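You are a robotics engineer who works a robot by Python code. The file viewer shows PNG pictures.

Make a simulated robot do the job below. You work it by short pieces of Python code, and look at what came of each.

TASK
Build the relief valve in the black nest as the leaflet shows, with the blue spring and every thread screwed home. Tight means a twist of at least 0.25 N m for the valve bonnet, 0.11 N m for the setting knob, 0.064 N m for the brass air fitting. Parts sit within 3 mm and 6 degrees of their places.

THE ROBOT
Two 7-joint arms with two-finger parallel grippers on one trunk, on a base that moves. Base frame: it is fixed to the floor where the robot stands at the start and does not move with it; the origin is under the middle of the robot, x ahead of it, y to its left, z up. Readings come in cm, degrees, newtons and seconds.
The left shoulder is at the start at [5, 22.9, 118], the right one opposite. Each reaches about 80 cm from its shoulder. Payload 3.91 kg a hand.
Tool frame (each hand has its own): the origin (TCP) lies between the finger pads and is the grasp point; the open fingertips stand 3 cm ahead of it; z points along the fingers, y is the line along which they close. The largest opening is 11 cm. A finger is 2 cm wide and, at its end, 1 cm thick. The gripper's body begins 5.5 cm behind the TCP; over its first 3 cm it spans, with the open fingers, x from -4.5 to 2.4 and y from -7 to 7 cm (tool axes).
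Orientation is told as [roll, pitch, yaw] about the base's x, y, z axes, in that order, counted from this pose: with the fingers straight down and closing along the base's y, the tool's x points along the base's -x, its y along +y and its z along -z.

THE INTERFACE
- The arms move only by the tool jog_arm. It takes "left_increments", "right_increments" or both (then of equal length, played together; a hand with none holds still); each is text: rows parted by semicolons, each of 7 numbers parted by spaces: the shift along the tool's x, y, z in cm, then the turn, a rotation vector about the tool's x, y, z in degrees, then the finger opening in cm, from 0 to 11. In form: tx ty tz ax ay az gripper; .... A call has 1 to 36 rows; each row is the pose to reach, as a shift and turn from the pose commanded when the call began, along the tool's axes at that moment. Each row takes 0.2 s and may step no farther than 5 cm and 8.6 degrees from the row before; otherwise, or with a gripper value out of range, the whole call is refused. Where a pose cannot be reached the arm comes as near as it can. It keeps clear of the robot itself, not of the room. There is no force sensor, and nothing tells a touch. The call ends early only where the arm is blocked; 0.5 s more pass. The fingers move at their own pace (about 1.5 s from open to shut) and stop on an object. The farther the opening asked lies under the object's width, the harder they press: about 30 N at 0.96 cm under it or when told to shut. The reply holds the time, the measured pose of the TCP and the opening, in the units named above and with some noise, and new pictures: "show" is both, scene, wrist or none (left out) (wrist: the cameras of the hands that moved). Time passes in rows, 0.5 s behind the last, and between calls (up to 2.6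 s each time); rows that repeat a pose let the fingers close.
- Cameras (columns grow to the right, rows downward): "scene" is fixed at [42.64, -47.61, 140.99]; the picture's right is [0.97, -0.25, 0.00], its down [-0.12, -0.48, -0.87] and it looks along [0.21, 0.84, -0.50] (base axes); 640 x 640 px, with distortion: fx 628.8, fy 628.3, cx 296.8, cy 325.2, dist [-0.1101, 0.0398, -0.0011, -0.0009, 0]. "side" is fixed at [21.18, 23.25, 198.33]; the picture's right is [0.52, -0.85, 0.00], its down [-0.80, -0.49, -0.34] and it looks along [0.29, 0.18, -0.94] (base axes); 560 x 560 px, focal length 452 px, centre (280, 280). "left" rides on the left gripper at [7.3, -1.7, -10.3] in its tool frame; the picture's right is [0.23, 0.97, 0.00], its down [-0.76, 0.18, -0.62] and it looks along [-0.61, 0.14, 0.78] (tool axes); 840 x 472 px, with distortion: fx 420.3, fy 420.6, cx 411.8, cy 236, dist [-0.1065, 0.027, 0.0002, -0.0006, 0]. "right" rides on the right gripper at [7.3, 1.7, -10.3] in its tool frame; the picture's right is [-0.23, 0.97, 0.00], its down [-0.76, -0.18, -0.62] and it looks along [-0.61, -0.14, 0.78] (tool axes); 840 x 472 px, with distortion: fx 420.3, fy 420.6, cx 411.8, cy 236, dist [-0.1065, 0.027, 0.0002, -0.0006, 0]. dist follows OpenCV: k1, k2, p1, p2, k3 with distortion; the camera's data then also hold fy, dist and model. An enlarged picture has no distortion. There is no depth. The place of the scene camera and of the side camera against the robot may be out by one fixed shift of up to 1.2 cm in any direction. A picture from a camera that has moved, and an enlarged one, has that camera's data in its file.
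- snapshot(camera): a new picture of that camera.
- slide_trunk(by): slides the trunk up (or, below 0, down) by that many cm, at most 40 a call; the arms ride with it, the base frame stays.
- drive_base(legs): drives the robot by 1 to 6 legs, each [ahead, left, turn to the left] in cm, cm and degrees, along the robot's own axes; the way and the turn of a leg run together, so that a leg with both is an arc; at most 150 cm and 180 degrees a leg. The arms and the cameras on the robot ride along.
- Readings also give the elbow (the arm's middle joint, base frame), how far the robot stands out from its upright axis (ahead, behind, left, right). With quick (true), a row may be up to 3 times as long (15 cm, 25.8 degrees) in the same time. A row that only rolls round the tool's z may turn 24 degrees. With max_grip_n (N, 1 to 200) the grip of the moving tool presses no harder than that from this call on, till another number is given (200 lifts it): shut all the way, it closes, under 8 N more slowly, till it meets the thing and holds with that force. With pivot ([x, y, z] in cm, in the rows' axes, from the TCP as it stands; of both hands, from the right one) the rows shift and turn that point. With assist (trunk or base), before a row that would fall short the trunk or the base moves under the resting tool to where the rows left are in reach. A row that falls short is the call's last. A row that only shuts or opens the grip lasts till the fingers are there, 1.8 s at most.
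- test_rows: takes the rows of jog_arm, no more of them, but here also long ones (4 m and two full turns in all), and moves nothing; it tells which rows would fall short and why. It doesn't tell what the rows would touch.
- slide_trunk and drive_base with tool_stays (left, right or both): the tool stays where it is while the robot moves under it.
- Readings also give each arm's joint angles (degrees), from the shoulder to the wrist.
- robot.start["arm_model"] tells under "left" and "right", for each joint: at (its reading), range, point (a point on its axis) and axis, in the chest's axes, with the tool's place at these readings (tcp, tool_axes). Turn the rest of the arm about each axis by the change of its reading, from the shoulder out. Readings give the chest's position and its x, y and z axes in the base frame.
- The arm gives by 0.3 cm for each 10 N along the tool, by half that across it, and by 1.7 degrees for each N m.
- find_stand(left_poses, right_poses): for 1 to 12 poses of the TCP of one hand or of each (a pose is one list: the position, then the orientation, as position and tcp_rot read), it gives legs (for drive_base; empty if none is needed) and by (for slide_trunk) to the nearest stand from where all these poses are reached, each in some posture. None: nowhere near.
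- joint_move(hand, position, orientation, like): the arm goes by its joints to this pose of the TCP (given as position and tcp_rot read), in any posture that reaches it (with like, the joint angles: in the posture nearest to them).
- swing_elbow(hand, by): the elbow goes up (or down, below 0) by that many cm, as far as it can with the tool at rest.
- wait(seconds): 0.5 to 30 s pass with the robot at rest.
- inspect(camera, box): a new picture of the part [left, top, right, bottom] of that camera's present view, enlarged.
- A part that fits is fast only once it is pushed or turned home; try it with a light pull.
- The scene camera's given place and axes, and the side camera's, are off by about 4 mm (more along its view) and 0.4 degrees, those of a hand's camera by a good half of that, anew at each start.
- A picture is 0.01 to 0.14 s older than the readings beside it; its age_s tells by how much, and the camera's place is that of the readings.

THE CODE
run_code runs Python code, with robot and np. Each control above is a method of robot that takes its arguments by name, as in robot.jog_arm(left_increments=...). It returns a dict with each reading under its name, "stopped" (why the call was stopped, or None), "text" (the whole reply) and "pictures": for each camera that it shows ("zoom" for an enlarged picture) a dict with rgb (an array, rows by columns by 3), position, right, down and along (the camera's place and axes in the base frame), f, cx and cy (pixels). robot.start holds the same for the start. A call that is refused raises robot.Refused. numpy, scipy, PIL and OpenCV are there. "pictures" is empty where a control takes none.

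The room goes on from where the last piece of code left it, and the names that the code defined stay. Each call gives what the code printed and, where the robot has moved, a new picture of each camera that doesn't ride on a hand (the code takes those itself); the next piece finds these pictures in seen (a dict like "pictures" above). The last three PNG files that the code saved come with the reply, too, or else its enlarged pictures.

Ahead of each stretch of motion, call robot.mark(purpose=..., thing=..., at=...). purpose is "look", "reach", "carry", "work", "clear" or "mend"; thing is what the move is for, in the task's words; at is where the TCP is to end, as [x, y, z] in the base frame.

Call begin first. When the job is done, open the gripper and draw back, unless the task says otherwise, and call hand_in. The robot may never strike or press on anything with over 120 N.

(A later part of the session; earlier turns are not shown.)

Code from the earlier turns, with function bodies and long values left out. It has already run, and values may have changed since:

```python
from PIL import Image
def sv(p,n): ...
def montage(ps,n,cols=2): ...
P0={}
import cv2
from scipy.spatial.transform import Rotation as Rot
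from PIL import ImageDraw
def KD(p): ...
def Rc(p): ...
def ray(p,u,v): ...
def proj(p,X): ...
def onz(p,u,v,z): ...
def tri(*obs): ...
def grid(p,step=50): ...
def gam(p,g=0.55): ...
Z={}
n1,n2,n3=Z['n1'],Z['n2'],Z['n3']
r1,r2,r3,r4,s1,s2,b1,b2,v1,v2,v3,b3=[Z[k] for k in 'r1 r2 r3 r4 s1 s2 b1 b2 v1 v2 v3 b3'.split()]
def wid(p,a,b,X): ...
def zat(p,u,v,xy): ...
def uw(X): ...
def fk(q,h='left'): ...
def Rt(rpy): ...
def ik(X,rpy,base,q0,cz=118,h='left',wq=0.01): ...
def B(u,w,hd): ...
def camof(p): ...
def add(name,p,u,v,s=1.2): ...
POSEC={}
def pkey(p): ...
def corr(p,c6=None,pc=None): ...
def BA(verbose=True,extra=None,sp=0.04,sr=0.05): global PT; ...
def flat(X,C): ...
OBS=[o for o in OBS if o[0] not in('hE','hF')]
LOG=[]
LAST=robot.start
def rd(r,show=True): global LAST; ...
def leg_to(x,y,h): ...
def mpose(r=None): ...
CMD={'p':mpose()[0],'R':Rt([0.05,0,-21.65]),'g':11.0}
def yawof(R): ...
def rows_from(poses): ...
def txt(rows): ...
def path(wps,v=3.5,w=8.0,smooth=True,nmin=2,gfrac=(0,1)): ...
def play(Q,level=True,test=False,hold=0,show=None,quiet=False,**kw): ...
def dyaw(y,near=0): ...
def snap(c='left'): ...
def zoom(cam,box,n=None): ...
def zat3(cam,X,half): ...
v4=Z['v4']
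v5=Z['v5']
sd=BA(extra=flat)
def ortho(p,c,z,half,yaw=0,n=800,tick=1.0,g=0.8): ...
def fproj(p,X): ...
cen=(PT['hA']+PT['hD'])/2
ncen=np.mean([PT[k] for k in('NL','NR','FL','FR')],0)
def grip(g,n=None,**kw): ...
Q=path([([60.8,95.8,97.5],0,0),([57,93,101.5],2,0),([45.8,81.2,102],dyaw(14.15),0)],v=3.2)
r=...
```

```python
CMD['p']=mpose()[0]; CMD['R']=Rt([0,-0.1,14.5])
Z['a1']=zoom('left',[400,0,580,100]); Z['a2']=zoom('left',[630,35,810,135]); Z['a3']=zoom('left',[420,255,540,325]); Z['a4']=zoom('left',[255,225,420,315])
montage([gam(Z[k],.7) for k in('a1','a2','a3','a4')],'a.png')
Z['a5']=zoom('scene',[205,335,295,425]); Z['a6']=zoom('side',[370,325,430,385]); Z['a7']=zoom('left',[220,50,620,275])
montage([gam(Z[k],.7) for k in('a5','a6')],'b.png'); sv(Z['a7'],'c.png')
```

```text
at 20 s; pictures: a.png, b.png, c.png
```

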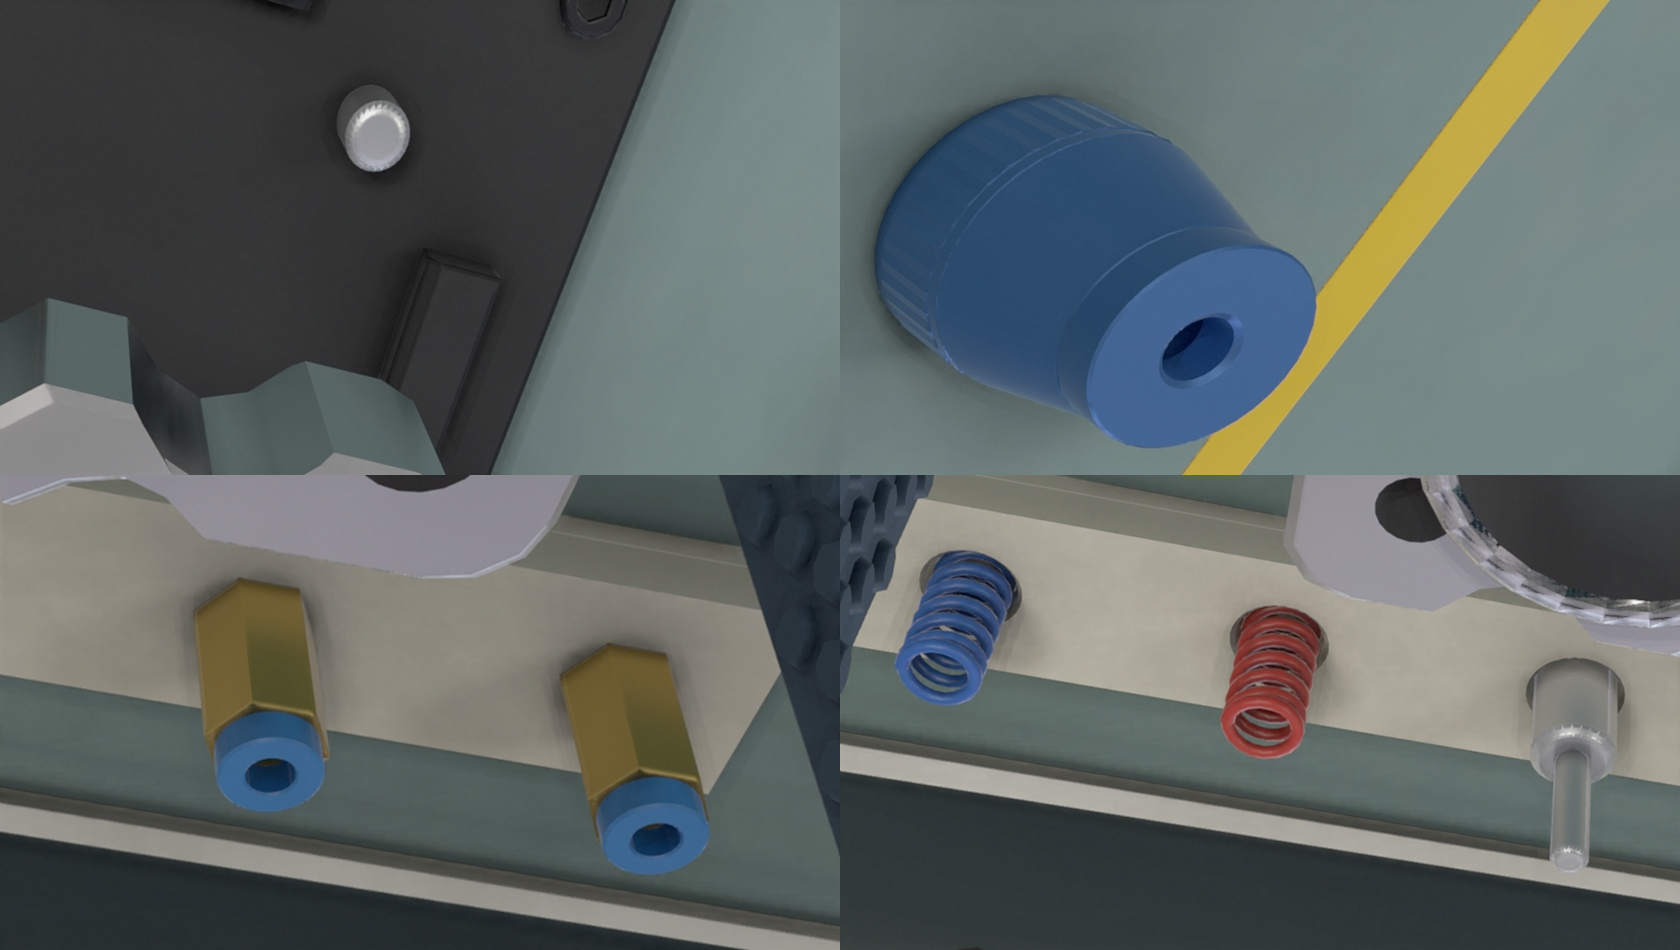

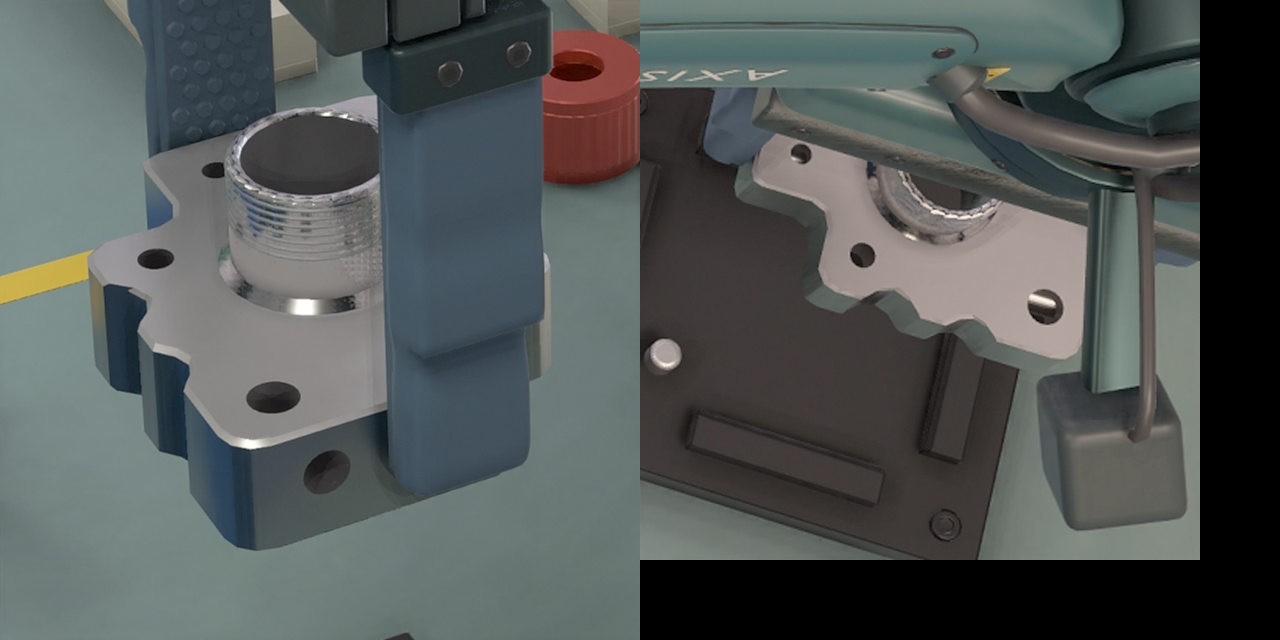

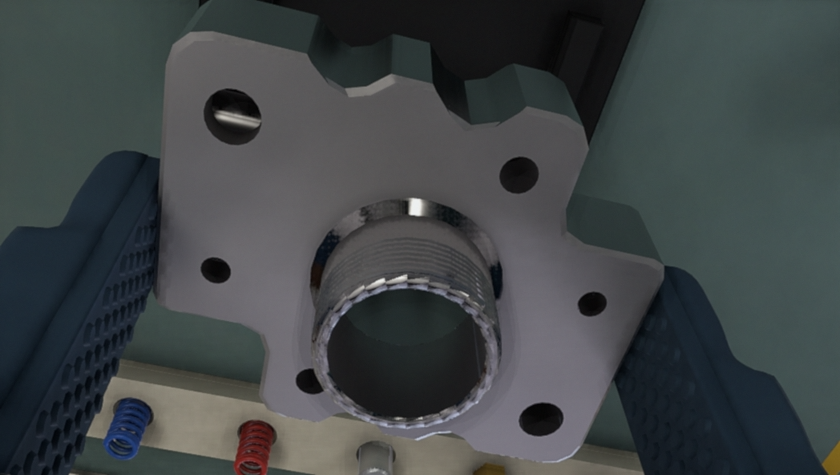

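```python
a1,a2,a3,a4,a5,a6,a7=[Z['a%d'%i] for i in range(1,8)]
add('pinNL',a1,378,138,2.5);add('bon',a2,362,350,2);add('fit2',a3,270,299,2);add('fit1',a3,655,363,2);add('blue',a4,98,202,3);add('red',a4,423,258,3);add('pop',a4,730,385,3)
add('iA',a7,233.5,117);add('iA',a5,273,397);add('iA',a6,405.5,306.5)
add('iB',a7,519,175);add('iB',a5,155,258.5);add('iB',a6,222.5,254.5)
add('iF',a7,592.5,304);add('iF',a5,218,170,2);add('iF',a6,161,153.5)
add('iN',a7,405,352.5,1.5);add('iN',a5,311,154,2)
add('pinNL',a6,25,354.5);add('sNR',a6,305.5,524.5)
def flat2(X,C):
    r=list(flat(X,C))
    for a,b in(('A','B'),('A','F'),('B','F')): r.append((np.linalg.norm(X['i'+a]-X['i'+b])-np.linalg.norm(X['h'+a]-X['h'+b]))/.01)
    return np.array(r)
sd=BA(extra=flat2)
for k in ('iA','iB','iF','iN','pinNL','pinFR','NL','FR','NRb','fit1','fit2','pop','blue','knob','seat','bon'): print(k,PT[k],uw(PT[k]),sd[k])
ncen=np.mean([PT[k] for k in('NL','NR','FL','FR')],0); print('nest',ncen,(PT['pinNL']+PT['pinFR'])/2,np.mean([PT[k] for k in('sNL','sNR','sFL','sFR')],0))
d=PT['FL']-PT['NL']+PT['FR']-PT['NR'];e=PT['FL']-PT['FR']+PT['NL']-PT['NR']; print(np.degrees(np.arctan2(d[1],d[0])),np.degrees(np.arctan2(e[1],e[0]))-90)
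def rigid(A,Bm):
    ca,cb=A.mean(0),Bm.mean(0); R,_=Rot.align_vectors(Bm-cb,A-ca); return R,cb-R.apply(ca)
R_,t_=rigid(np.array([PT[k] for k in('hA','hB','hF','neck')]),np.array([PT[k] for k in('iA','iB','iF','iN')]))
bc=R_.apply((PT['hA']+PT['hD'])/2)+t_; print(R_.as_rotvec(degrees=True),bc, 'tcp',mpose()[0],POSEC[pkey(a7)])
```

```text
rms 0.4014531135146899 shift [-0.258 -0.431 -0.518]
scene [-0.206  0.765 -0.097  0.168 -0.287  0.153] [0.134 0.141 0.158 0.05  0.052 0.082]
side [ 0.304  0.615  0.338 -0.091 -0.02   0.107] [0.189 0.202 0.138 0.09  0.081 0.045]
left [-0.022 -0.022  0.002 -0.059  0.13  -0.077] [0.1   0.109 0.109 0.077 0.059 0.057]
right [ 0.201  0.071 -0.01   0.056 -0.115  0.03 ] [0.126 0.119 0.116 0.122 0.133 0.087]
iA [ 50.754   7.135 100.137] [ 50.972  -5.355 100.137] [0.098 0.104 0.131]
iB [ 49.595  11.287 100.156] [ 50.852  -1.046 100.156] [0.097 0.104 0.131]
iF [ 50.976  13.606 100.174] [ 52.753   0.87  100.174] [0.098 0.104 0.131]
iN [ 52.055  10.613 102.167] [ 53.077  -2.295 102.167] [0.102 0.108 0.136]
pinNL [48.311 12.986 87.374] [50.018  0.913 87.374] [0.099 0.106 0.138]
pinFR [54.208  8.47  87.332] [54.647 -4.896 87.332] [0.103 0.11  0.14 ]
NL [44.732 15.454 86.269] [47.142  4.174 86.269] [0.099 0.106 0.134]
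FR [57.813  5.976 86.269] [57.541 -8.188 86.269] [0.104 0.11  0.135]
NRb [47.763  3.426 84.915] [47.173 -8.231 84.915] [0.102 0.111 0.139]
fit1 [65.233 27.145 88.771] [69.862 10.558 88.771] [0.101 0.108 0.138]
fit2 [66.461 22.283 88.761] [69.878  5.542 88.761] [0.103 0.107 0.139]
pop [67.676 17.418 89.872] [69.88   0.528 89.872] [0.104 0.107 0.139]
blue [70.121  7.71  88.167] [69.904 -9.483 88.167] [0.107 0.109 0.141]
knob [71.329  2.888 87.982] [ 69.909 -14.454  87.982] [0.121 0.128 0.163]
seat [47.298 -2.343 88.049] [ 45.326 -13.716  88.049] [0.101 0.112 0.134]
bon [45.276 25.893 90.484] [50.195 14.171 90.484] [0.096 0.103 0.13 ]
nest [51.277 10.718 86.27 ] [51.26  10.728 87.353] [51.268 10.719 86.398]
14.057654948880394 14.109916666325276
[ 0.453 -1.92   6.223] [ 52.126  10.675 100.216] tcp [ 52.17  10.77 101.97] [ 0.008 -0.009 -0.036 -0.002  0.017 -0.003]
at 20 s; pictures: none, as the robot has not moved
```

```python
r=play(path([(CMD['p']+[-0.87,0.03,-7],-0.15,0),([CMD['p'][0]-0.87,CMD['p'][1]+0.03,91.2],-0.15,0)],v=2.5))
Z['c1']=zoom('left',[220,0,620,225]); Z['c2']=zoom('scene',[195,410,305,520]); Z['c3']=zoom('side',[350,325,422,397])
montage([gam(Z[k],.6) for k in('c2','c3')],'b.png'); Image.fromarray(gam(Z['c1'],.6)).save('a.png')
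```

```text
t 21.5 pos [51.44, 10.83, 91.31] rot [0.0, -0.3, 14.4] open 8.16 q [-37.2, 108.2, 12.8, 120.8, -90.5, 60.7, -105.4] stop None
   err [0.14 0.03 0.11] [ 0.074 -0.291  0.05 ]
at 21 s; pictures: scene, side, b.png, a.png
```

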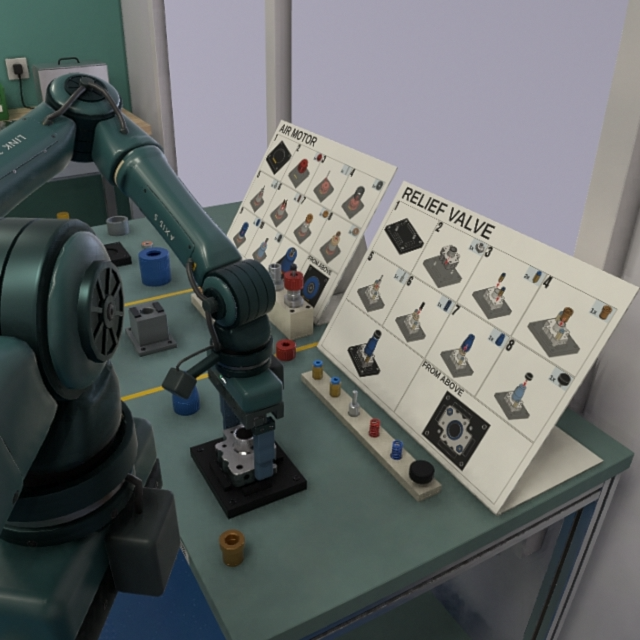

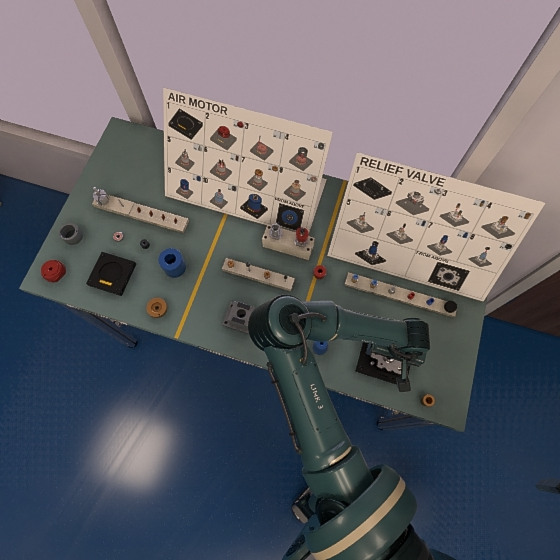

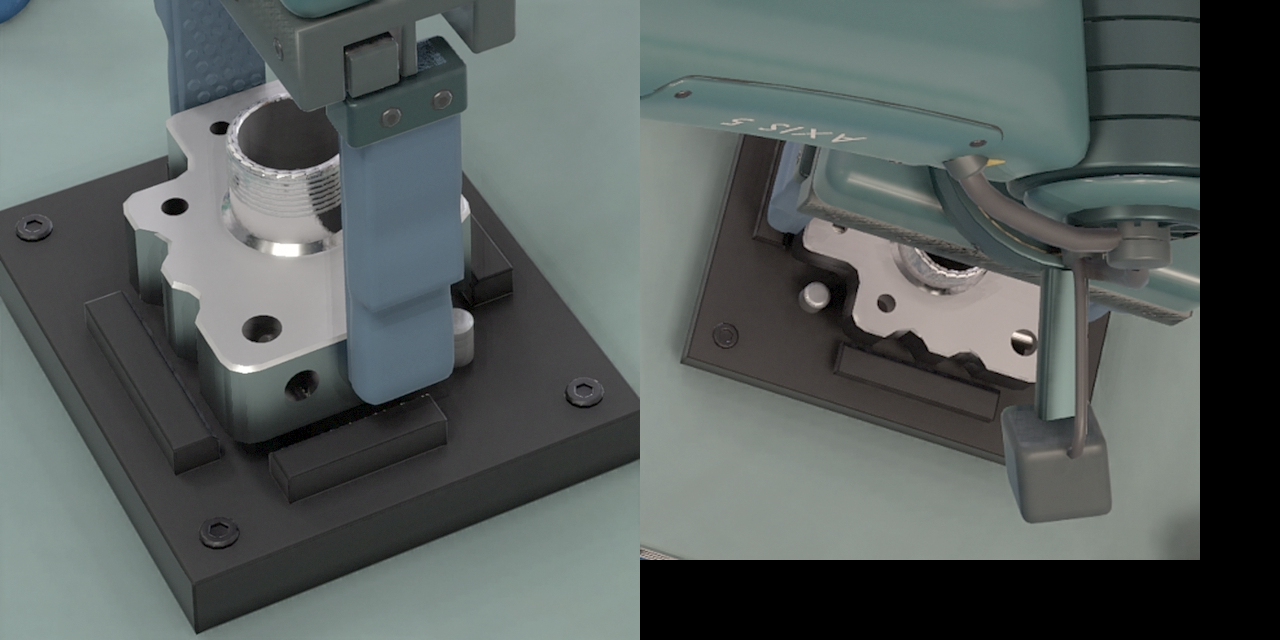

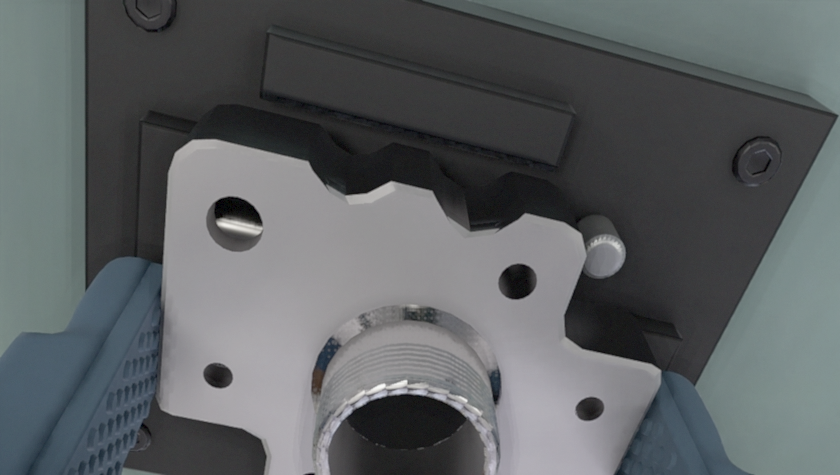

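```python
c1,c2,c3=Z['c1'],Z['c2'],Z['c3']
add('jA',c1,235,223.5);add('jA',c2,261.5,328.5);add('jA',c3,384.5,342.5,1.5)
add('jB',c1,517.5,281.5);add('jB',c2,174.5,206.5);add('jB',c3,246.5,303)
add('jF',c1,589.5,409);add('jF',c2,220,128,2)
add('sNL',c1,759,162);add('sNR',c1,150,8,2);add('NL',c1,837,117,2);add('pinNL',c1,603.5,258,2.5)
add('sNL',c2,34,226);add('sNR',c2,219,531);add('sFR',c2,585,390.5)
def flat3(X,C):
    r=list(flat2(X,C))
    for a,b in(('A','B'),('A','F'),('B','F')): r.append((np.linalg.norm(X['j'+a]-X['j'+b])-np.linalg.norm(X['h'+a]-X['h'+b]))/.01)
    return np.array(r)
sd=BA(extra=flat3)
def bodyfit(pref,ks='ABF'):
    A=np.array([PT['h'+k] for k in ks]);Bm=np.array([PT[pref+k] for k in ks]); a=A-A.mean(0);b=Bm-Bm.mean(0)
    t=np.arctan2((a[:,0]*b[:,1]-a[:,1]*b[:,0]).sum(),(a[:,:2]*b[:,:2]).sum())
    return Rot.from_euler('z',t).apply((PT['hA']+PT['hD'])/2-A.mean(0))+Bm.mean(0),np.degrees(t)+7.95,Bm[:,2]
ncen=np.mean([PT[k] for k in('NL','NR','FL','FR')],0); print('nest',ncen,(PT['pinNL']+PT['pinFR'])/2,np.mean([PT[k] for k in('sNL','sNR','sFL','sFR')],0))
print(bodyfit('j'),bodyfit('i'),mpose()[0],POSEC[pkey(c1)])
```

```text
rms 0.4123910481391144 shift [-0.295 -0.424 -0.522]
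scene [-0.279  0.697  0.027  0.177 -0.301  0.173] [0.129 0.137 0.15  0.048 0.051 0.076]
side [ 0.356  0.69   0.396 -0.123  0.012  0.114] [0.186 0.2   0.136 0.088 0.079 0.041]
left [-0.015 -0.052 -0.003 -0.026  0.134 -0.057] [0.099 0.109 0.109 0.074 0.059 0.053]
right [ 0.247  0.077 -0.025  0.064 -0.128  0.039] [0.128 0.118 0.116 0.121 0.135 0.086]
nest [51.243 10.754 86.358] [51.228 10.761 87.436] [51.235 10.754 86.482]
(array([51.211, 10.639, 89.446]), np.float64(14.187810473539889), array([89.427, 89.439, 89.469])) (array([ 52.091,  10.715, 100.223]), np.float64(14.282247665372228), array([100.208, 100.223, 100.237])) [51.44 10.83 91.31] [-0.004 -0.038 -0.054 -0.013  0.025  0.001]
at 21 s; pictures: none, as the robot has not moved
```

```python
def camcoord(p,u,v): return np.array([(u-p['cx'])/p['f'],(v-p['cy'])/p['f']])*420
print(camcoord(a7,233.5,117),camcoord(c1,235,223.5),camcoord(Z['v7'],233.5,181))
print(camcoord(a7,519,175),camcoord(c1,517.5,281.5),camcoord(Z['v7'],518,239))
print(camcoord(a7,592.5,304),camcoord(c1,589.5,409),camcoord(Z['v7'],591,367.5))
for p,L in ((a7,LOG[-2]),(c1,LOG[-1])):
    X,R=mpose(L); print(R.T@(p['position']-X),Rc(p)@R,p['f'],p['cx'],p['cy'],p['age_s'])
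    q=corr(p)
    for k in 'ABF': print(k,Rc(q)@(PT[('i' if p is a7 else 'j')+k]-q['position']))
def resid(names):
    for n,p,u,v,s in OBS:
        if n in names: print(n,camof(p),np.round(fproj(corr(p),PT[n][None])[0]-[u,v],1))
resid(['jA','jB','jF','iA','iB','iF','sNL','sNR','pinNL'])
```

```text
[ -83.572 -137.179] [ -83.798 -137.413] [ -84.07  -137.378]
[  58.535 -108.31 ] [  58.553 -108.187] [  58.468 -108.319]
[ 95.12 -44.1 ] [ 94.834 -43.94 ] [ 95.042 -43.939]
[  7.21   -1.763 -10.295] [[ 0.228  0.974 -0.   ]
 [-0.761  0.178 -0.624]
 [-0.607  0.142  0.782]] 843.8 401.4 392.6 0.054
A [-2.429 -3.986 12.198]
B [ 1.783 -3.284 12.734]
F [ 3.202 -1.489 14.155]
[  7.348  -1.806 -10.259] [[ 0.227  0.974 -0.002]
 [-0.762  0.176 -0.623]
 [-0.606  0.143  0.782]] 833.5 401.3 496.2 0.027
A [-2.431 -3.991 12.21 ]
B [ 1.78  -3.289 12.757]
F [ 3.199 -1.487 14.165]
pinNL scene [-0.4  0.4]
pinNL side [-0.   0.1]
sNL scene [ 0.6 -0.2]
sNL side [-0.4  1.1]
sNL right [0.7 0.1]
sNR scene [0.8 0.1]
sNR side [ 0.3 -0.3]
sNR right [ 0.4 -0.1]
sNR left [ 0.3 -0.4]
sNL left [ 0.  -0.7]
pinNL left [ 1.  -0.4]
iA left [-0.1 -0.1]
iA scene [-0.1  0. ]
iA side [ 0.1 -0.2]
iB left [ 0.6 -0. ]
iB scene [0.6 0. ]
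iB side [0.2 0.2]
iF left [-0.3 -0.2]
iF scene [-1.6 -0. ]
iF side [ 0.1 -0.5]
pinNL side [ 0.6 -0.8]
sNR side [0.2 0.4]
jA left [0.4 0.3]
jA scene [0.  0.1]
jA side [0.4 0.8]
jB left [ 0.1 -0.2]
jB scene [ 0.5 -0.2]
jB side [0.3 0.5]
jF left [ 0.1 -0.3]
jF scene [ 1.1 -0.8]
sNL left [-0.8  0.4]
sNR left [ 0.6 -2.3]
pinNL left [-0.   0.1]
sNL scene [-0.5 -0.2]
sNR scene [ 0.5 -0.6]
at 21 s; pictures: none, as the robot has not moved
```

```python
p=CMD['p']+[0.03,0.11,0]
r=play(np.array([[p[0],p[1],91.05,-.1,0],[p[0],p[1],90.7,-.1,0],[p[0],p[1],90.4,-.1,0],[p[0],p[1],90.25,-.1,0]]))
Z['d1']=zoom('left',[220,0,620,225]); Z['d2']=zoom('scene',[195,410,305,520]); Z['d3']=zoom('side',[350,325,422,397])
montage([gam(Z[k],.6) for k in('d2','d3')],'b.png'); Image.fromarray(gam(Z['d1'],.6)).save('a.png')
```

```text
t 22.6 pos [51.45, 10.87, 90.36] rot [0.0, -0.2, 14.3] open 8.16 q [-39.4, 108.6, 13.0, 120.2, -91.2, 58.9, -105.3] stop None
   err [ 0.12 -0.04  0.11] [ 0.049 -0.194  0.05 ]
at 23 s; pictures: scene, side, b.png, a.png
```

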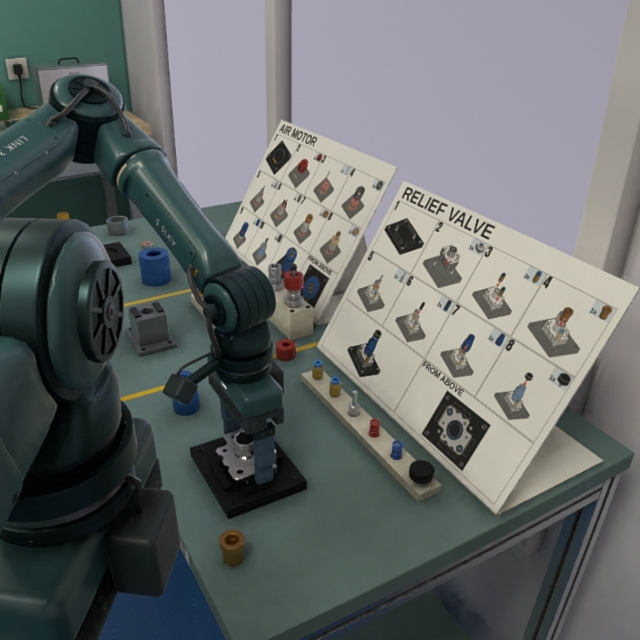

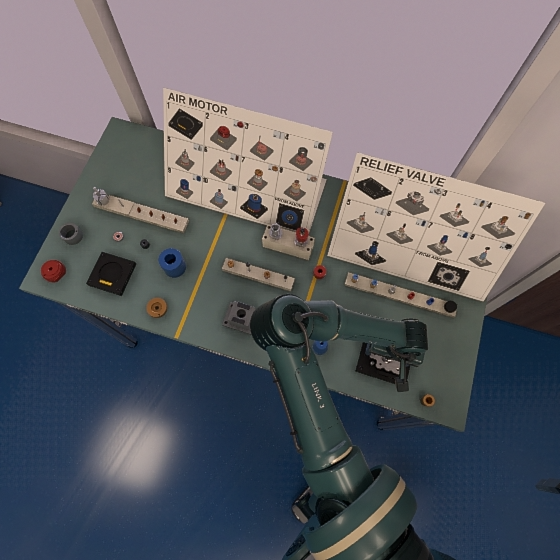

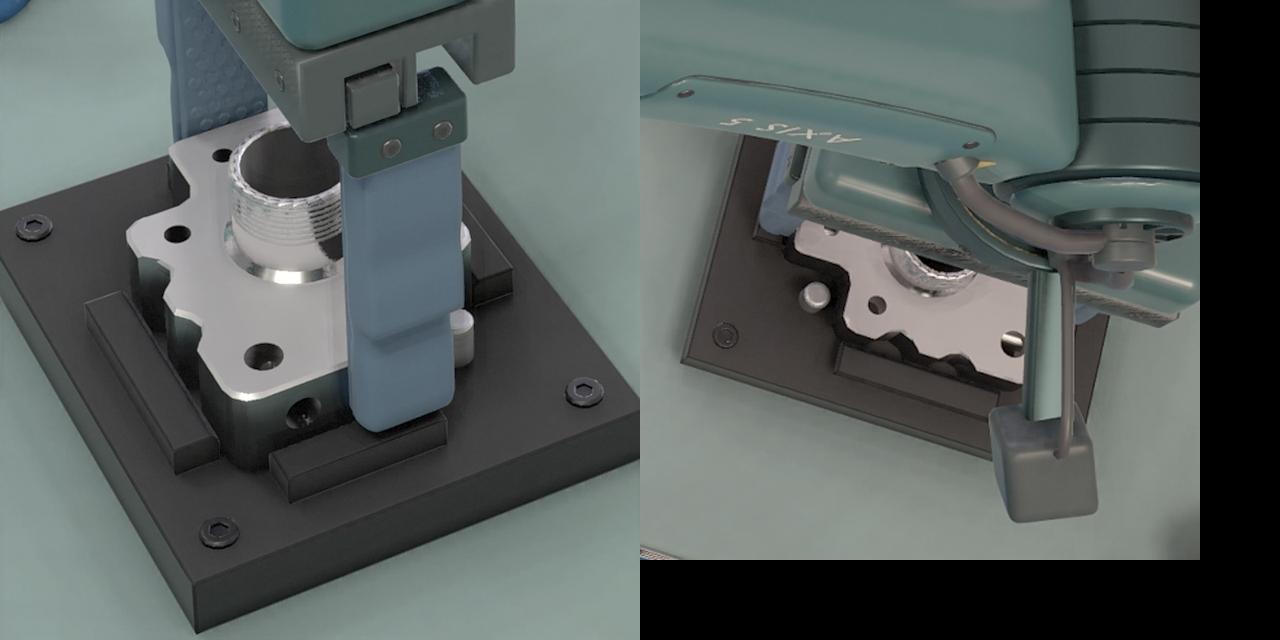

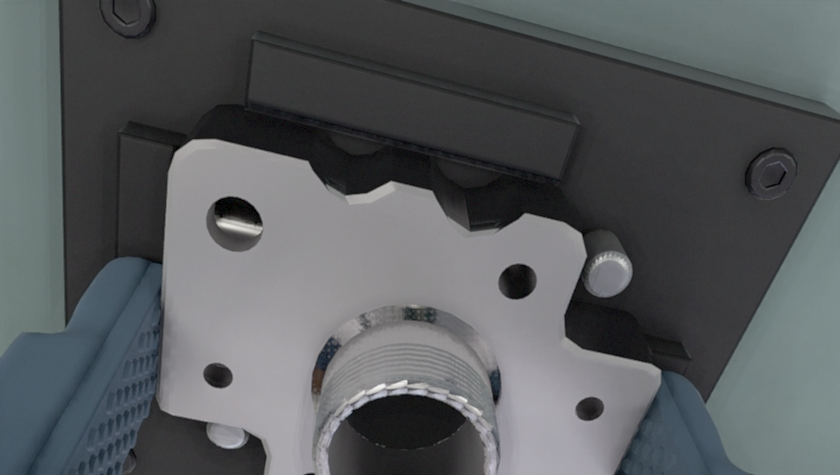

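```python
d1,d2,d3=Z['d1'],Z['d2'],Z['d3']
add('kA',d1,235,223.5);add('kA',d2,263.5,356.5);add('kA',d3,373.5,344.5,1.5)
add('kB',d1,517.5,281.5);add('kB',d2,177,234);add('kB',d3,237,305)
add('kF',d1,589.5,409);add('kF',d2,223,155.5,2)
add('sNL',d1,771.5,174);add('sNR',d1,128,13,2);add('pinNL',d1,608,275,2.5)
def flat4(X,C):
    r=list(flat3(X,C))
    for a,b in(('A','B'),('A','F'),('B','F')): r.append((np.linalg.norm(X['k'+a]-X['k'+b])-np.linalg.norm(X['h'+a]-X['h'+b]))/.01)
    return np.array(r)
sd=BA(extra=flat4)
ncen=np.mean([PT[k] for k in('NL','NR','FL','FR')],0); print(ncen,bodyfit('k'))
# body height from the corner edge in the earlier scene picture
zt=PT['iA'][2]; t=onz(corr(a5),247,441,zt); print('height',zt-zat(corr(a5),250,548,t)[2])
q=corr(a3); zr=PT['rackNL'][2]; print('rack z',zr,PT['fit1'],PT['fit2'])
for k,ps in (('fit2',[(195,139),(239,104),(299,114)]),('fit1',[(561,203),(608,169),(666,179)])):
    for u,v in ps:
        d=onz(q,u,v,zr+.02)-PT[k]; print(k,np.hypot(*d[:2]),np.degrees(np.arctan2(d[1],d[0]))%60)
q=corr(r1)
for k,ps in (('fit2',[(244,313),(263,334),(304,334),(322,314)]),('fit1',[(123,191),(141,211),(180,211),(198,192)])):
    for u,v in ps:
        d=onz(q,u,v,zr+.02)-PT[k]; print(k,np.hypot(*d[:2]),np.degrees(np.arctan2(d[1],d[0]))%60)
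t=onz(q,263,334,zr); print('hex top',zat(q,264,250,t))
```

```text
rms 0.41169646471905924 shift [-0.297 -0.422 -0.532]
scene [-0.26   0.725 -0.     0.165 -0.292  0.181] [0.127 0.135 0.145 0.047 0.051 0.074]
side [ 0.321  0.691  0.382 -0.125 -0.001  0.121] [0.184 0.199 0.135 0.087 0.077 0.039]
left [-0.008 -0.053 -0.012 -0.032  0.135 -0.064] [0.099 0.109 0.108 0.073 0.058 0.052]
right [ 0.242  0.071 -0.023  0.062 -0.128  0.043] [0.126 0.117 0.116 0.121 0.135 0.086]
[51.251 10.757 86.329] (array([51.24 , 10.782, 88.509]), np.float64(14.204409998264111), array([88.492, 88.51 , 88.521]))
height 2.0226702664888307
rack z 86.12671185001471 [65.191 27.167 88.828] [66.418 22.309 88.82 ]
fit2 0.7614570081022898 48.75931068557014
fit2 0.7696523280913432 44.284162412369426
fit2 0.7908216880308573 42.66416624060511
fit1 0.7520811222069632 49.88858654907533
fit1 0.7592094776488425 44.07580071028099
fit1 0.7867446789436627 41.28930105237754
fit2 0.7824934529974883 40.39629129761954
fit2 0.7760717059748201 42.519420126176925
fit2 0.7679668800006593 48.4277916238687
fit2 0.8288254065432847 48.77265560742162
fit1 0.7804313098520012 40.90159832041138
fit1 0.7956285122855574 44.519151759114806
fit1 0.7966747185812667 47.52743096322419
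fit1 0.8326918273492598 48.117590008221725
hex top [65.808 21.826 88.225]
at 23 s; pictures: none, as the robot has not moved
```

```python
robot.mark(purpose='clear',thing='valve body',at=[51.3,10.9,95])
r=grip(9.3)
f=PT['fit1']; dy=dyaw(224.1,200); print(dy)
p0=CMD['p'].copy()
Q=path([(p0+[0,0,4.6],0,9.3),(p0+[1.5,1.8,6.5],30,8.5),([f[0]-1.5,f[1]-1.8,96.5],dy-25,4),([f[0],f[1],94.0],dy,3.6)],v=2.5,w=8.3)
print(len(Q),play(Q,test=True))
robot.mark(purpose='reach',thing='brass air fitting',at=[float(f[0]),float(f[1]),90.0])
r=play(Q)
sv(snap(),'a.png'); Z['e1']=zat3('left',PT['fit1']-[0,0,.8],45); Z['e2']=zat3('left',PT['fit2']-[0,0,.8],45); Z['e3']=zoom('scene',[195,410,305,520]); Z['e4']=zoom('side',[350,325,422,397])
montage([Z['e1'],Z['e2']],'b.png',1); montage([gam(Z[k],.7) for k in('e3','e4')],'c.png')
```

```text
t 23.2 pos [51.47, 10.88, 90.36] rot [0.0, -0.2, 14.3] open 9.28 q [-39.5, 108.7, 13.1, 120.1, -91.1, 58.9, -105.4] stop None
   err [ 0.14 -0.03  0.11] [ 0.049 -0.194  0.05 ]
209.85
29 every row is in reach
t 29.6 pos [65.38, 27.21, 94.09] rot [0.2, 0.2, -135.8] open 3.56 q [-42.0, 113.1, 10.1, 76.0, -62.4, 62.8, 55.4] stop None
   err [0.189 0.043 0.09 ] [-0.004 -0.283  0.1  ]
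at 30 s; pictures: scene, side, a.png, b.png, c.png
```

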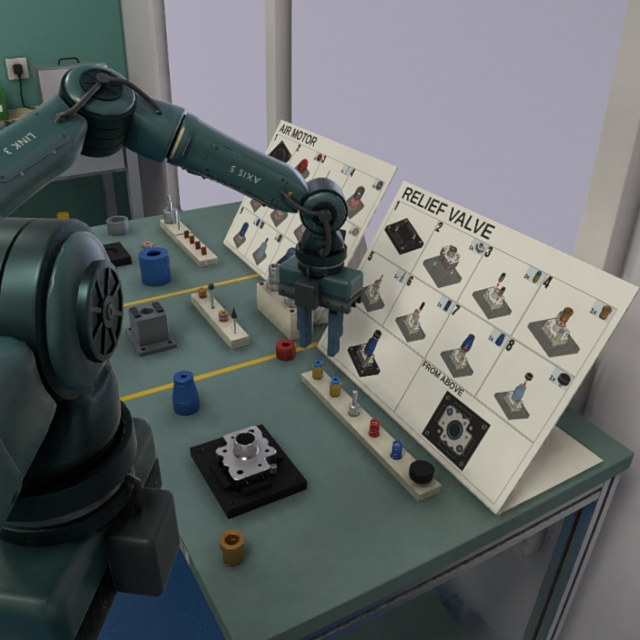

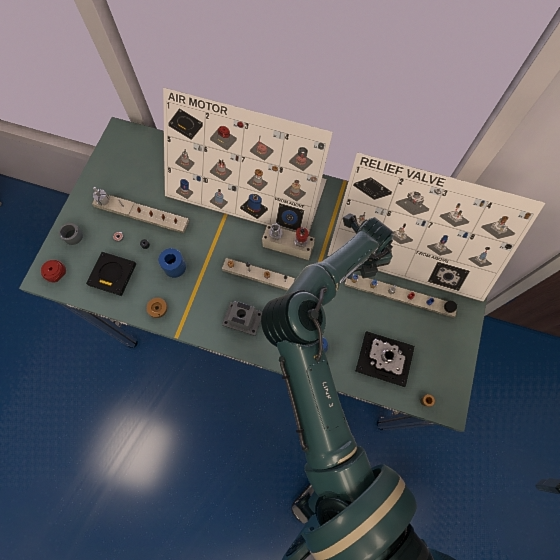

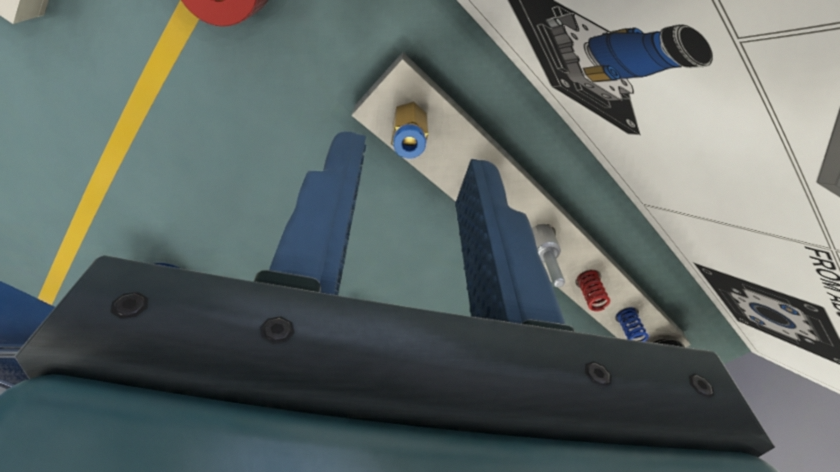

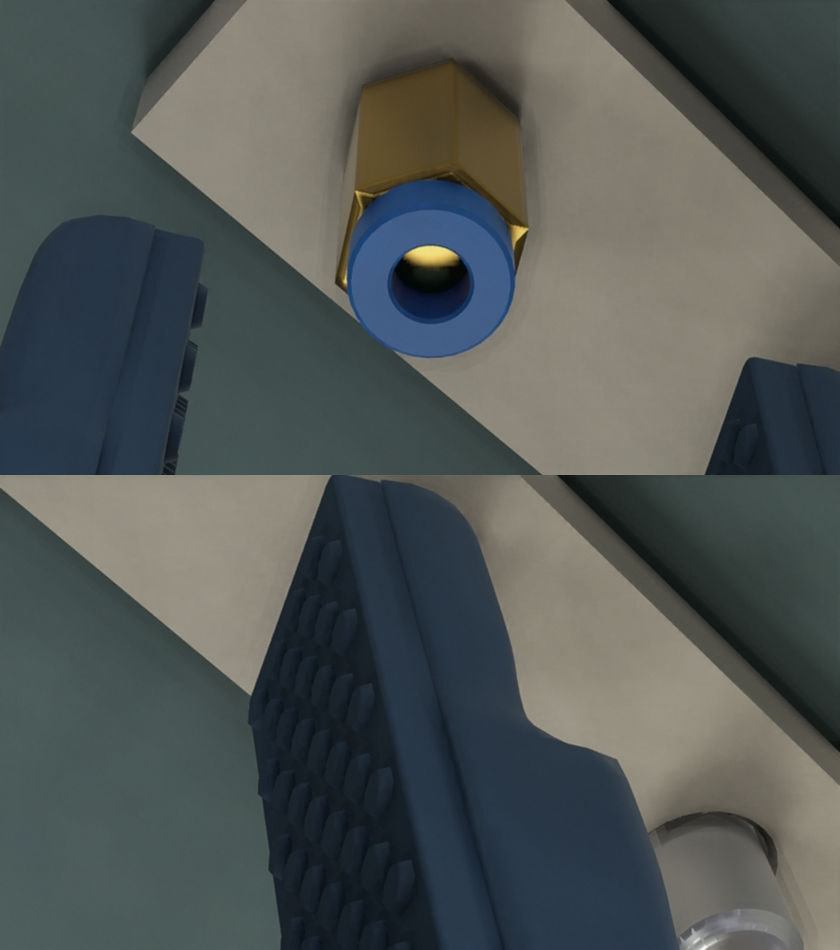

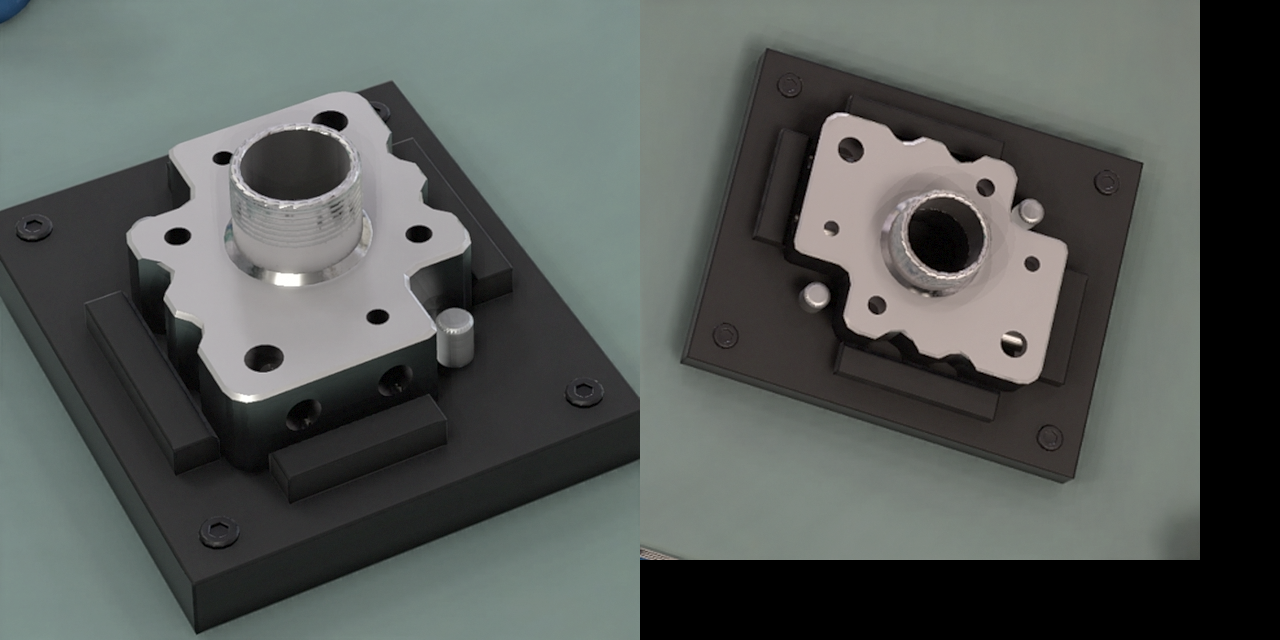

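```python
e1,e3,e4=Z['e1'],Z['e3'],Z['e4']
Z['e5']=zoom('left',[520,240,700,345]); Z['e6']=zoom('left',[330,40,470,130])
montage([Z['e5'],Z['e6']],'a.png',1)
add('fit1',e1,431,283.5,1.5); add('rackNL',e1,132,132,2); add('rackNL',a3,786,139,6) if False else None
for n,(u,v),(u2,v2_) in [('A',(263.5,358.5),(373,344)),('B',(177.5,236),(236.5,305)),('C',(378,316.5),(392,264)),('D',(329,121),(211,150)),('E',(418.5,234),(345.5,187.5)),('N',(296,165),(305,234))]:
    add('m'+n,e3,u,v,2 if n=='D' else 1.2); add('m'+n,e4,u2,v2_)
add('mF',e4,191.5,228.5);add('mF',e3,223.5,158,2)
```

```text
at 30 s; pictures: a.png
```

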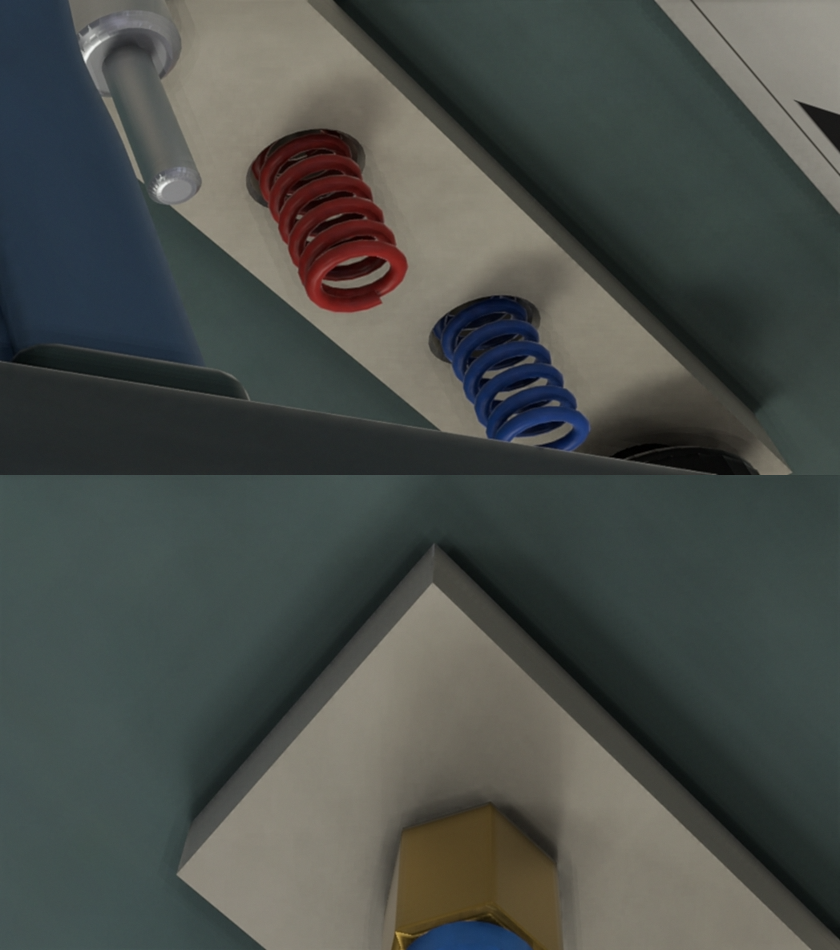

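```python
e5,e6=Z['e5'],Z['e6']
add('pop',e5,174,188,3);add('red',e5,357,277,3);add('rackFL',e6,434,107,2);add('rackFL',r2,67,99,1.5);add('rackNL',e6,177,400,2)
OBS[:]=[o for o in OBS if o[0] not in('iN',)]
def flat5(X,C):
    r=list(flat4(X,C))
    for a,b in(('A','D'),('B','E'),('C','F'),('A','C'),('B','D')): r.append((np.linalg.norm(X['m'+a]-X['m'+b])-np.linalg.norm(X['h'+a]-X['h'+b]))/.02)
    r+=[(X['m'+k][2]-X['mA'][2])/.01 for k in 'BCDEF']+[(X['rackFL'][2]-X['rackNL'][2])/.01]
    return np.array(r)
sd=BA(extra=flat5)
for k in ('mA','mD','mN','fit1','fit2','pop','blue','knob','seat','bon','rackNL','NL'): print(k,PT[k],sd[k])
print(bodyfit('m','ABCDEF'))
# nominal mount
ms=[(P0['left'],robot.start),(v4,LOG[0]),(v5,LOG[1]),(Z['v7'],LOG[3]),(Z['v8'],LOG[4]),(a7,LOG[5]),(c1,LOG[6]),(d1,LOG[7]),(e1,LOG[9])]
MP=np.array([mpose(L)[1].T@(p['position']-mpose(L)[0]) for p,L in ms]); print(MP,MP.mean(0),MP.std(0))
MR=Rot.from_matrix([Rc(p)@mpose(L)[1] for p,L in ms]).mean().as_matrix(); print(MR)
MPOS=np.array([7.3,-1.72,-10.3])
def tcp_of(p):
    R=Rc(p);u_,_,vt=np.linalg.svd(R);R=u_@vt; pc=POSEC.get(pkey(p),np.zeros(6))
    Rtool=(Rot.from_rotvec(np.radians(pc[3:])).as_matrix()@R).T@MR
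    return p['position']+pc[:3]-Rtool@MPOS,Rtool
X,R=tcp_of(e1); print('tcp',X,yawof(R),'fit in tool',R.T@(PT['fit1']-X),PT['fit1']-X)
for p,k in((a7,'i'),(c1,'j'),(d1,'k')):
    X,R=tcp_of(p); print(k,R.T@(bodyfit(k)[0]-X))
```

```text
rms 0.4068931022761514 shift [-0.222 -0.466 -0.537]
scene [-0.171  0.762 -0.029  0.158 -0.261  0.134] [0.085 0.126 0.116 0.046 0.049 0.069]
side [ 0.397  0.636  0.376 -0.101  0.023  0.112] [0.162 0.174 0.131 0.085 0.074 0.037]
left [-0.049 -0.041 -0.009 -0.032  0.114 -0.08 ] [0.033 0.081 0.096 0.068 0.055 0.05 ]
right [ 0.226  0.085 -0.008  0.058 -0.115  0.037] [0.1   0.106 0.108 0.118 0.13  0.085]
mA [49.894  7.212 88.43 ] [0.036 0.039 0.127]
mD [52.645 14.309 88.431] [0.04  0.04  0.128]
mN [51.298 10.781 90.352] [0.037 0.044 0.132]
fit1 [65.224 27.128 88.812] [0.029 0.029 0.129]
fit2 [66.449 22.285 88.791] [0.039 0.041 0.133]
pop [67.662 17.434 89.888] [0.035 0.037 0.129]
blue [70.107  7.727 88.191] [0.043 0.042 0.134]
knob [71.315  2.911 88.003] [0.069 0.077 0.156]
seat [47.307 -2.322 88.08 ] [0.036 0.039 0.127]
bon [45.279 25.889 90.516] [0.033 0.032 0.125]
rackNL [63.091 28.631 86.09 ] [0.03  0.03  0.131]
NL [44.732 15.467 86.308] [0.036 0.034 0.128]
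(array([51.272, 10.752, 88.432]), np.float64(14.226531335484825), array([88.43 , 88.43 , 88.43 , 88.431, 88.43 , 88.43 ]))
[[  7.333  -1.657 -10.24 ]
 [  7.161  -1.591 -10.283]
 [  7.19   -1.648 -10.187]
 [  7.363  -1.647 -10.277]
 [  7.342  -1.69  -10.222]
 [  7.21   -1.763 -10.295]
 [  7.348  -1.806 -10.259]
 [  7.3    -1.732 -10.156]
 [  7.197  -1.62  -10.121]] [  7.271  -1.684 -10.226] [0.076 0.066 0.057]
[[ 0.227  0.974  0.   ]
 [-0.762  0.178 -0.623]
 [-0.607  0.141  0.782]]
tcp [65.377 27.057 93.963] [   0.247    0.165 -135.782] fit in tool [-0.075 -0.18   5.15 ] [-0.153  0.071 -5.151]
i [ 0.19  -0.052  1.758]
j [ 0.186 -0.055  1.771]
k [ 0.193 -0.06   1.746]
at 30 s; pictures: none, as the robot has not moved
```

```python
MPOS=np.array([7.27,-1.69,-10.25])
X,R=tcp_of(e1); CMD['p']=(X*[1,1,.5]+mpose()[0]*[0,0,.5]); CMD['R']=Rt([0.22,0.18,-135.8]); print(CMD['p'])
f=PT['fit1']
r=play(path([([f[0],f[1],92],dyaw(224.1),2.8),([f[0],f[1],90.0],dyaw(224.1),2.4)],v=1.6))
r=grip(0,20)
Z['g1']=zoom('left',[330,100,490,200]); Z['g2']=zoom('scene',[290,335,345,390]); sv(Z['g1'],'a.png'); sv(Z['g2'],'b.png')
```

```text
[65.377 27.1   94.051]
t 30.8 pos [65.14, 27.18, 90.03] rot [-0.1, -0.1, -136.2] open 2.35 q [-51.4, 114.0, 12.6, 74.1, -60.0, 57.1, 53.9] stop None
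   err [-0.084  0.052  0.03 ] [ 0.003  0.141 -0.3  ]
t 31.8 pos [65.16, 27.18, 90.05] rot [-0.1, 0.0, -136.2] open 1.31 q [-51.5, 114.1, 12.7, 74.1, -60.0, 57.1, 53.9] stop None
   err [-0.064  0.052  0.05 ] [ 0.072  0.069 -0.3  ]
at 32 s; pictures: scene, side, a.png, b.png
```

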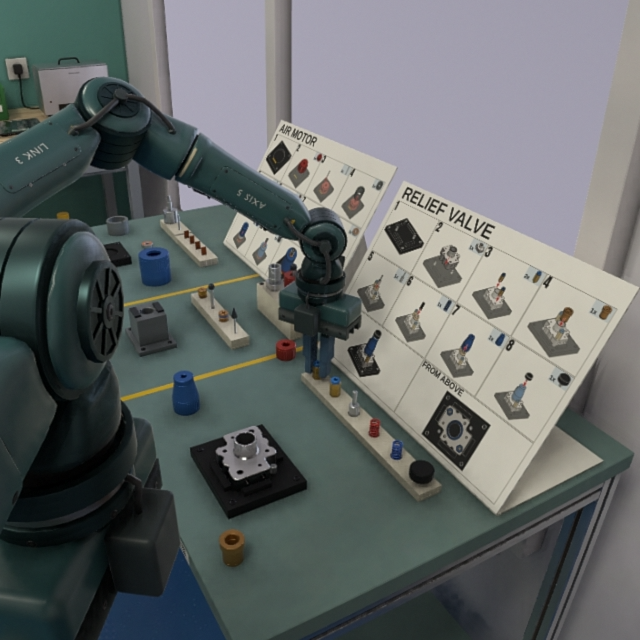

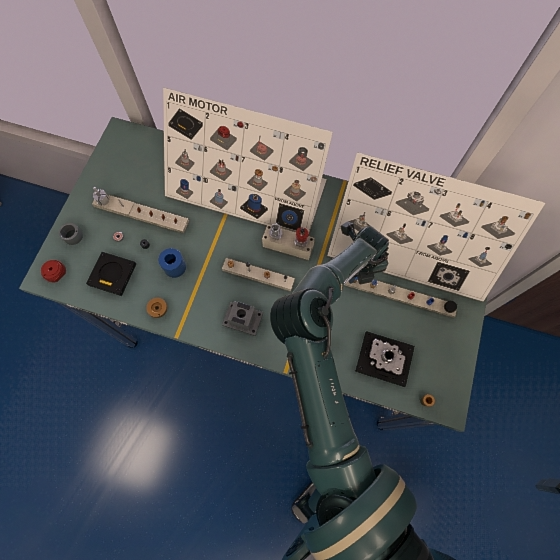

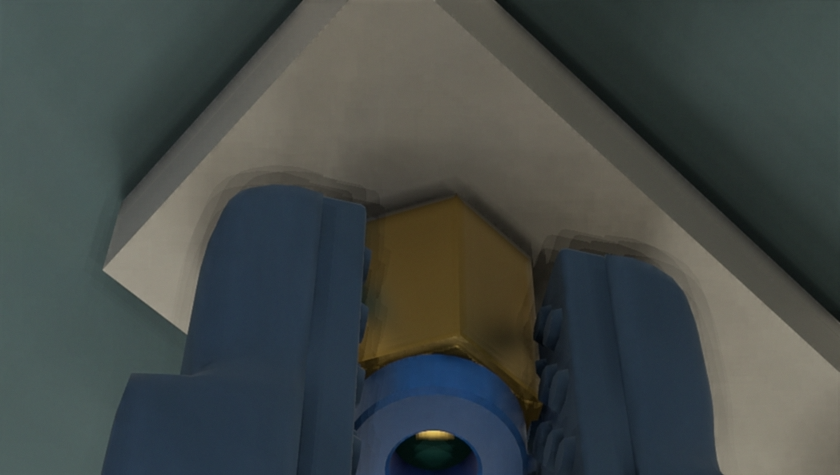

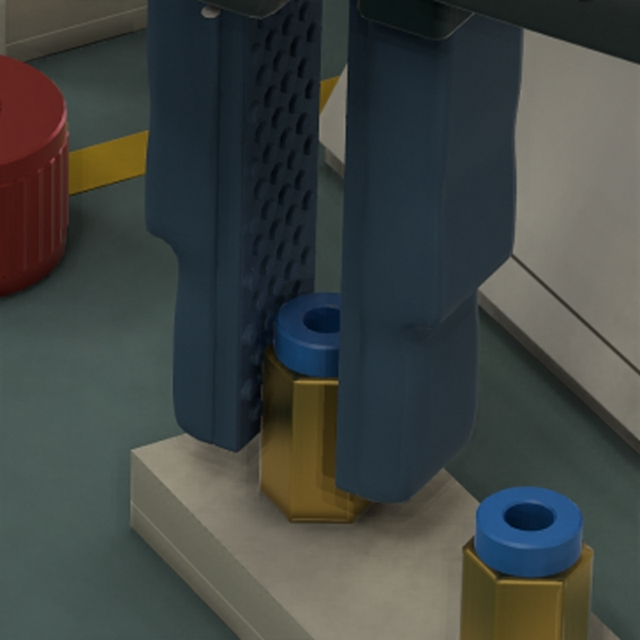

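```python
Z['g3']=zoom('left',[350,140,470,230]); GF=LAST
D=PT['mD']; robot.mark(purpose='carry',thing='brass air fitting',at=[float(D[0]),float(D[1]),93.0])
dy=dyaw(290,60); p0=CMD['p'].copy()
Q=np.vstack([[[*(p0+[0,0,.6]),0,0],[*(p0+[0,0,1.8]),0,0]],path([(p0+[0,0,3],0,0),(p0+[-1.5,-1.5,5.5],10,0),([D[0]+1,D[1]+1,95.8],dy-5,0),([D[0],D[1],94.2],dy,0)],v=2.2,w=8)[2:]])
print(Q[:5],play(Q,test=True))
r=play(Q)
sv(snap(),'a.png'); Z['h1']=zoom('left',[350,140,470,230]); Z['h2']=zoom('scene',[220,400,290,470]); Z['h3']=zoom('left',[250,90,570,270])
montage([Z['g3'],Z['h1'],gam(Z['h3'],.7)],'b.png',1); Image.fromarray(gam(Z['h2'],.7)).save('c.png')
```

```text
[[65.224 27.128 90.6    0.     0.   ]
 [65.224 27.128 91.8    0.     0.   ]
 [64.127 26.031 94.829  7.317  0.   ]
 [62.888 24.772 95.525 14.222  0.   ]
 [61.438 23.287 95.568 21.548  0.   ]] every row is in reach
t 34.8 pos [52.47, 14.4, 94.2] rot [0.1, 0.2, -70.3] open 1.31 q [-21.5, 123.4, -9.9, 118.3, -73.0, 47.4, 156.1] stop None
   err [-0.175  0.091  0.   ] [ 0.222 -0.026 -0.3  ]
at 35 s; pictures: scene, side, a.png, b.png, c.png
```

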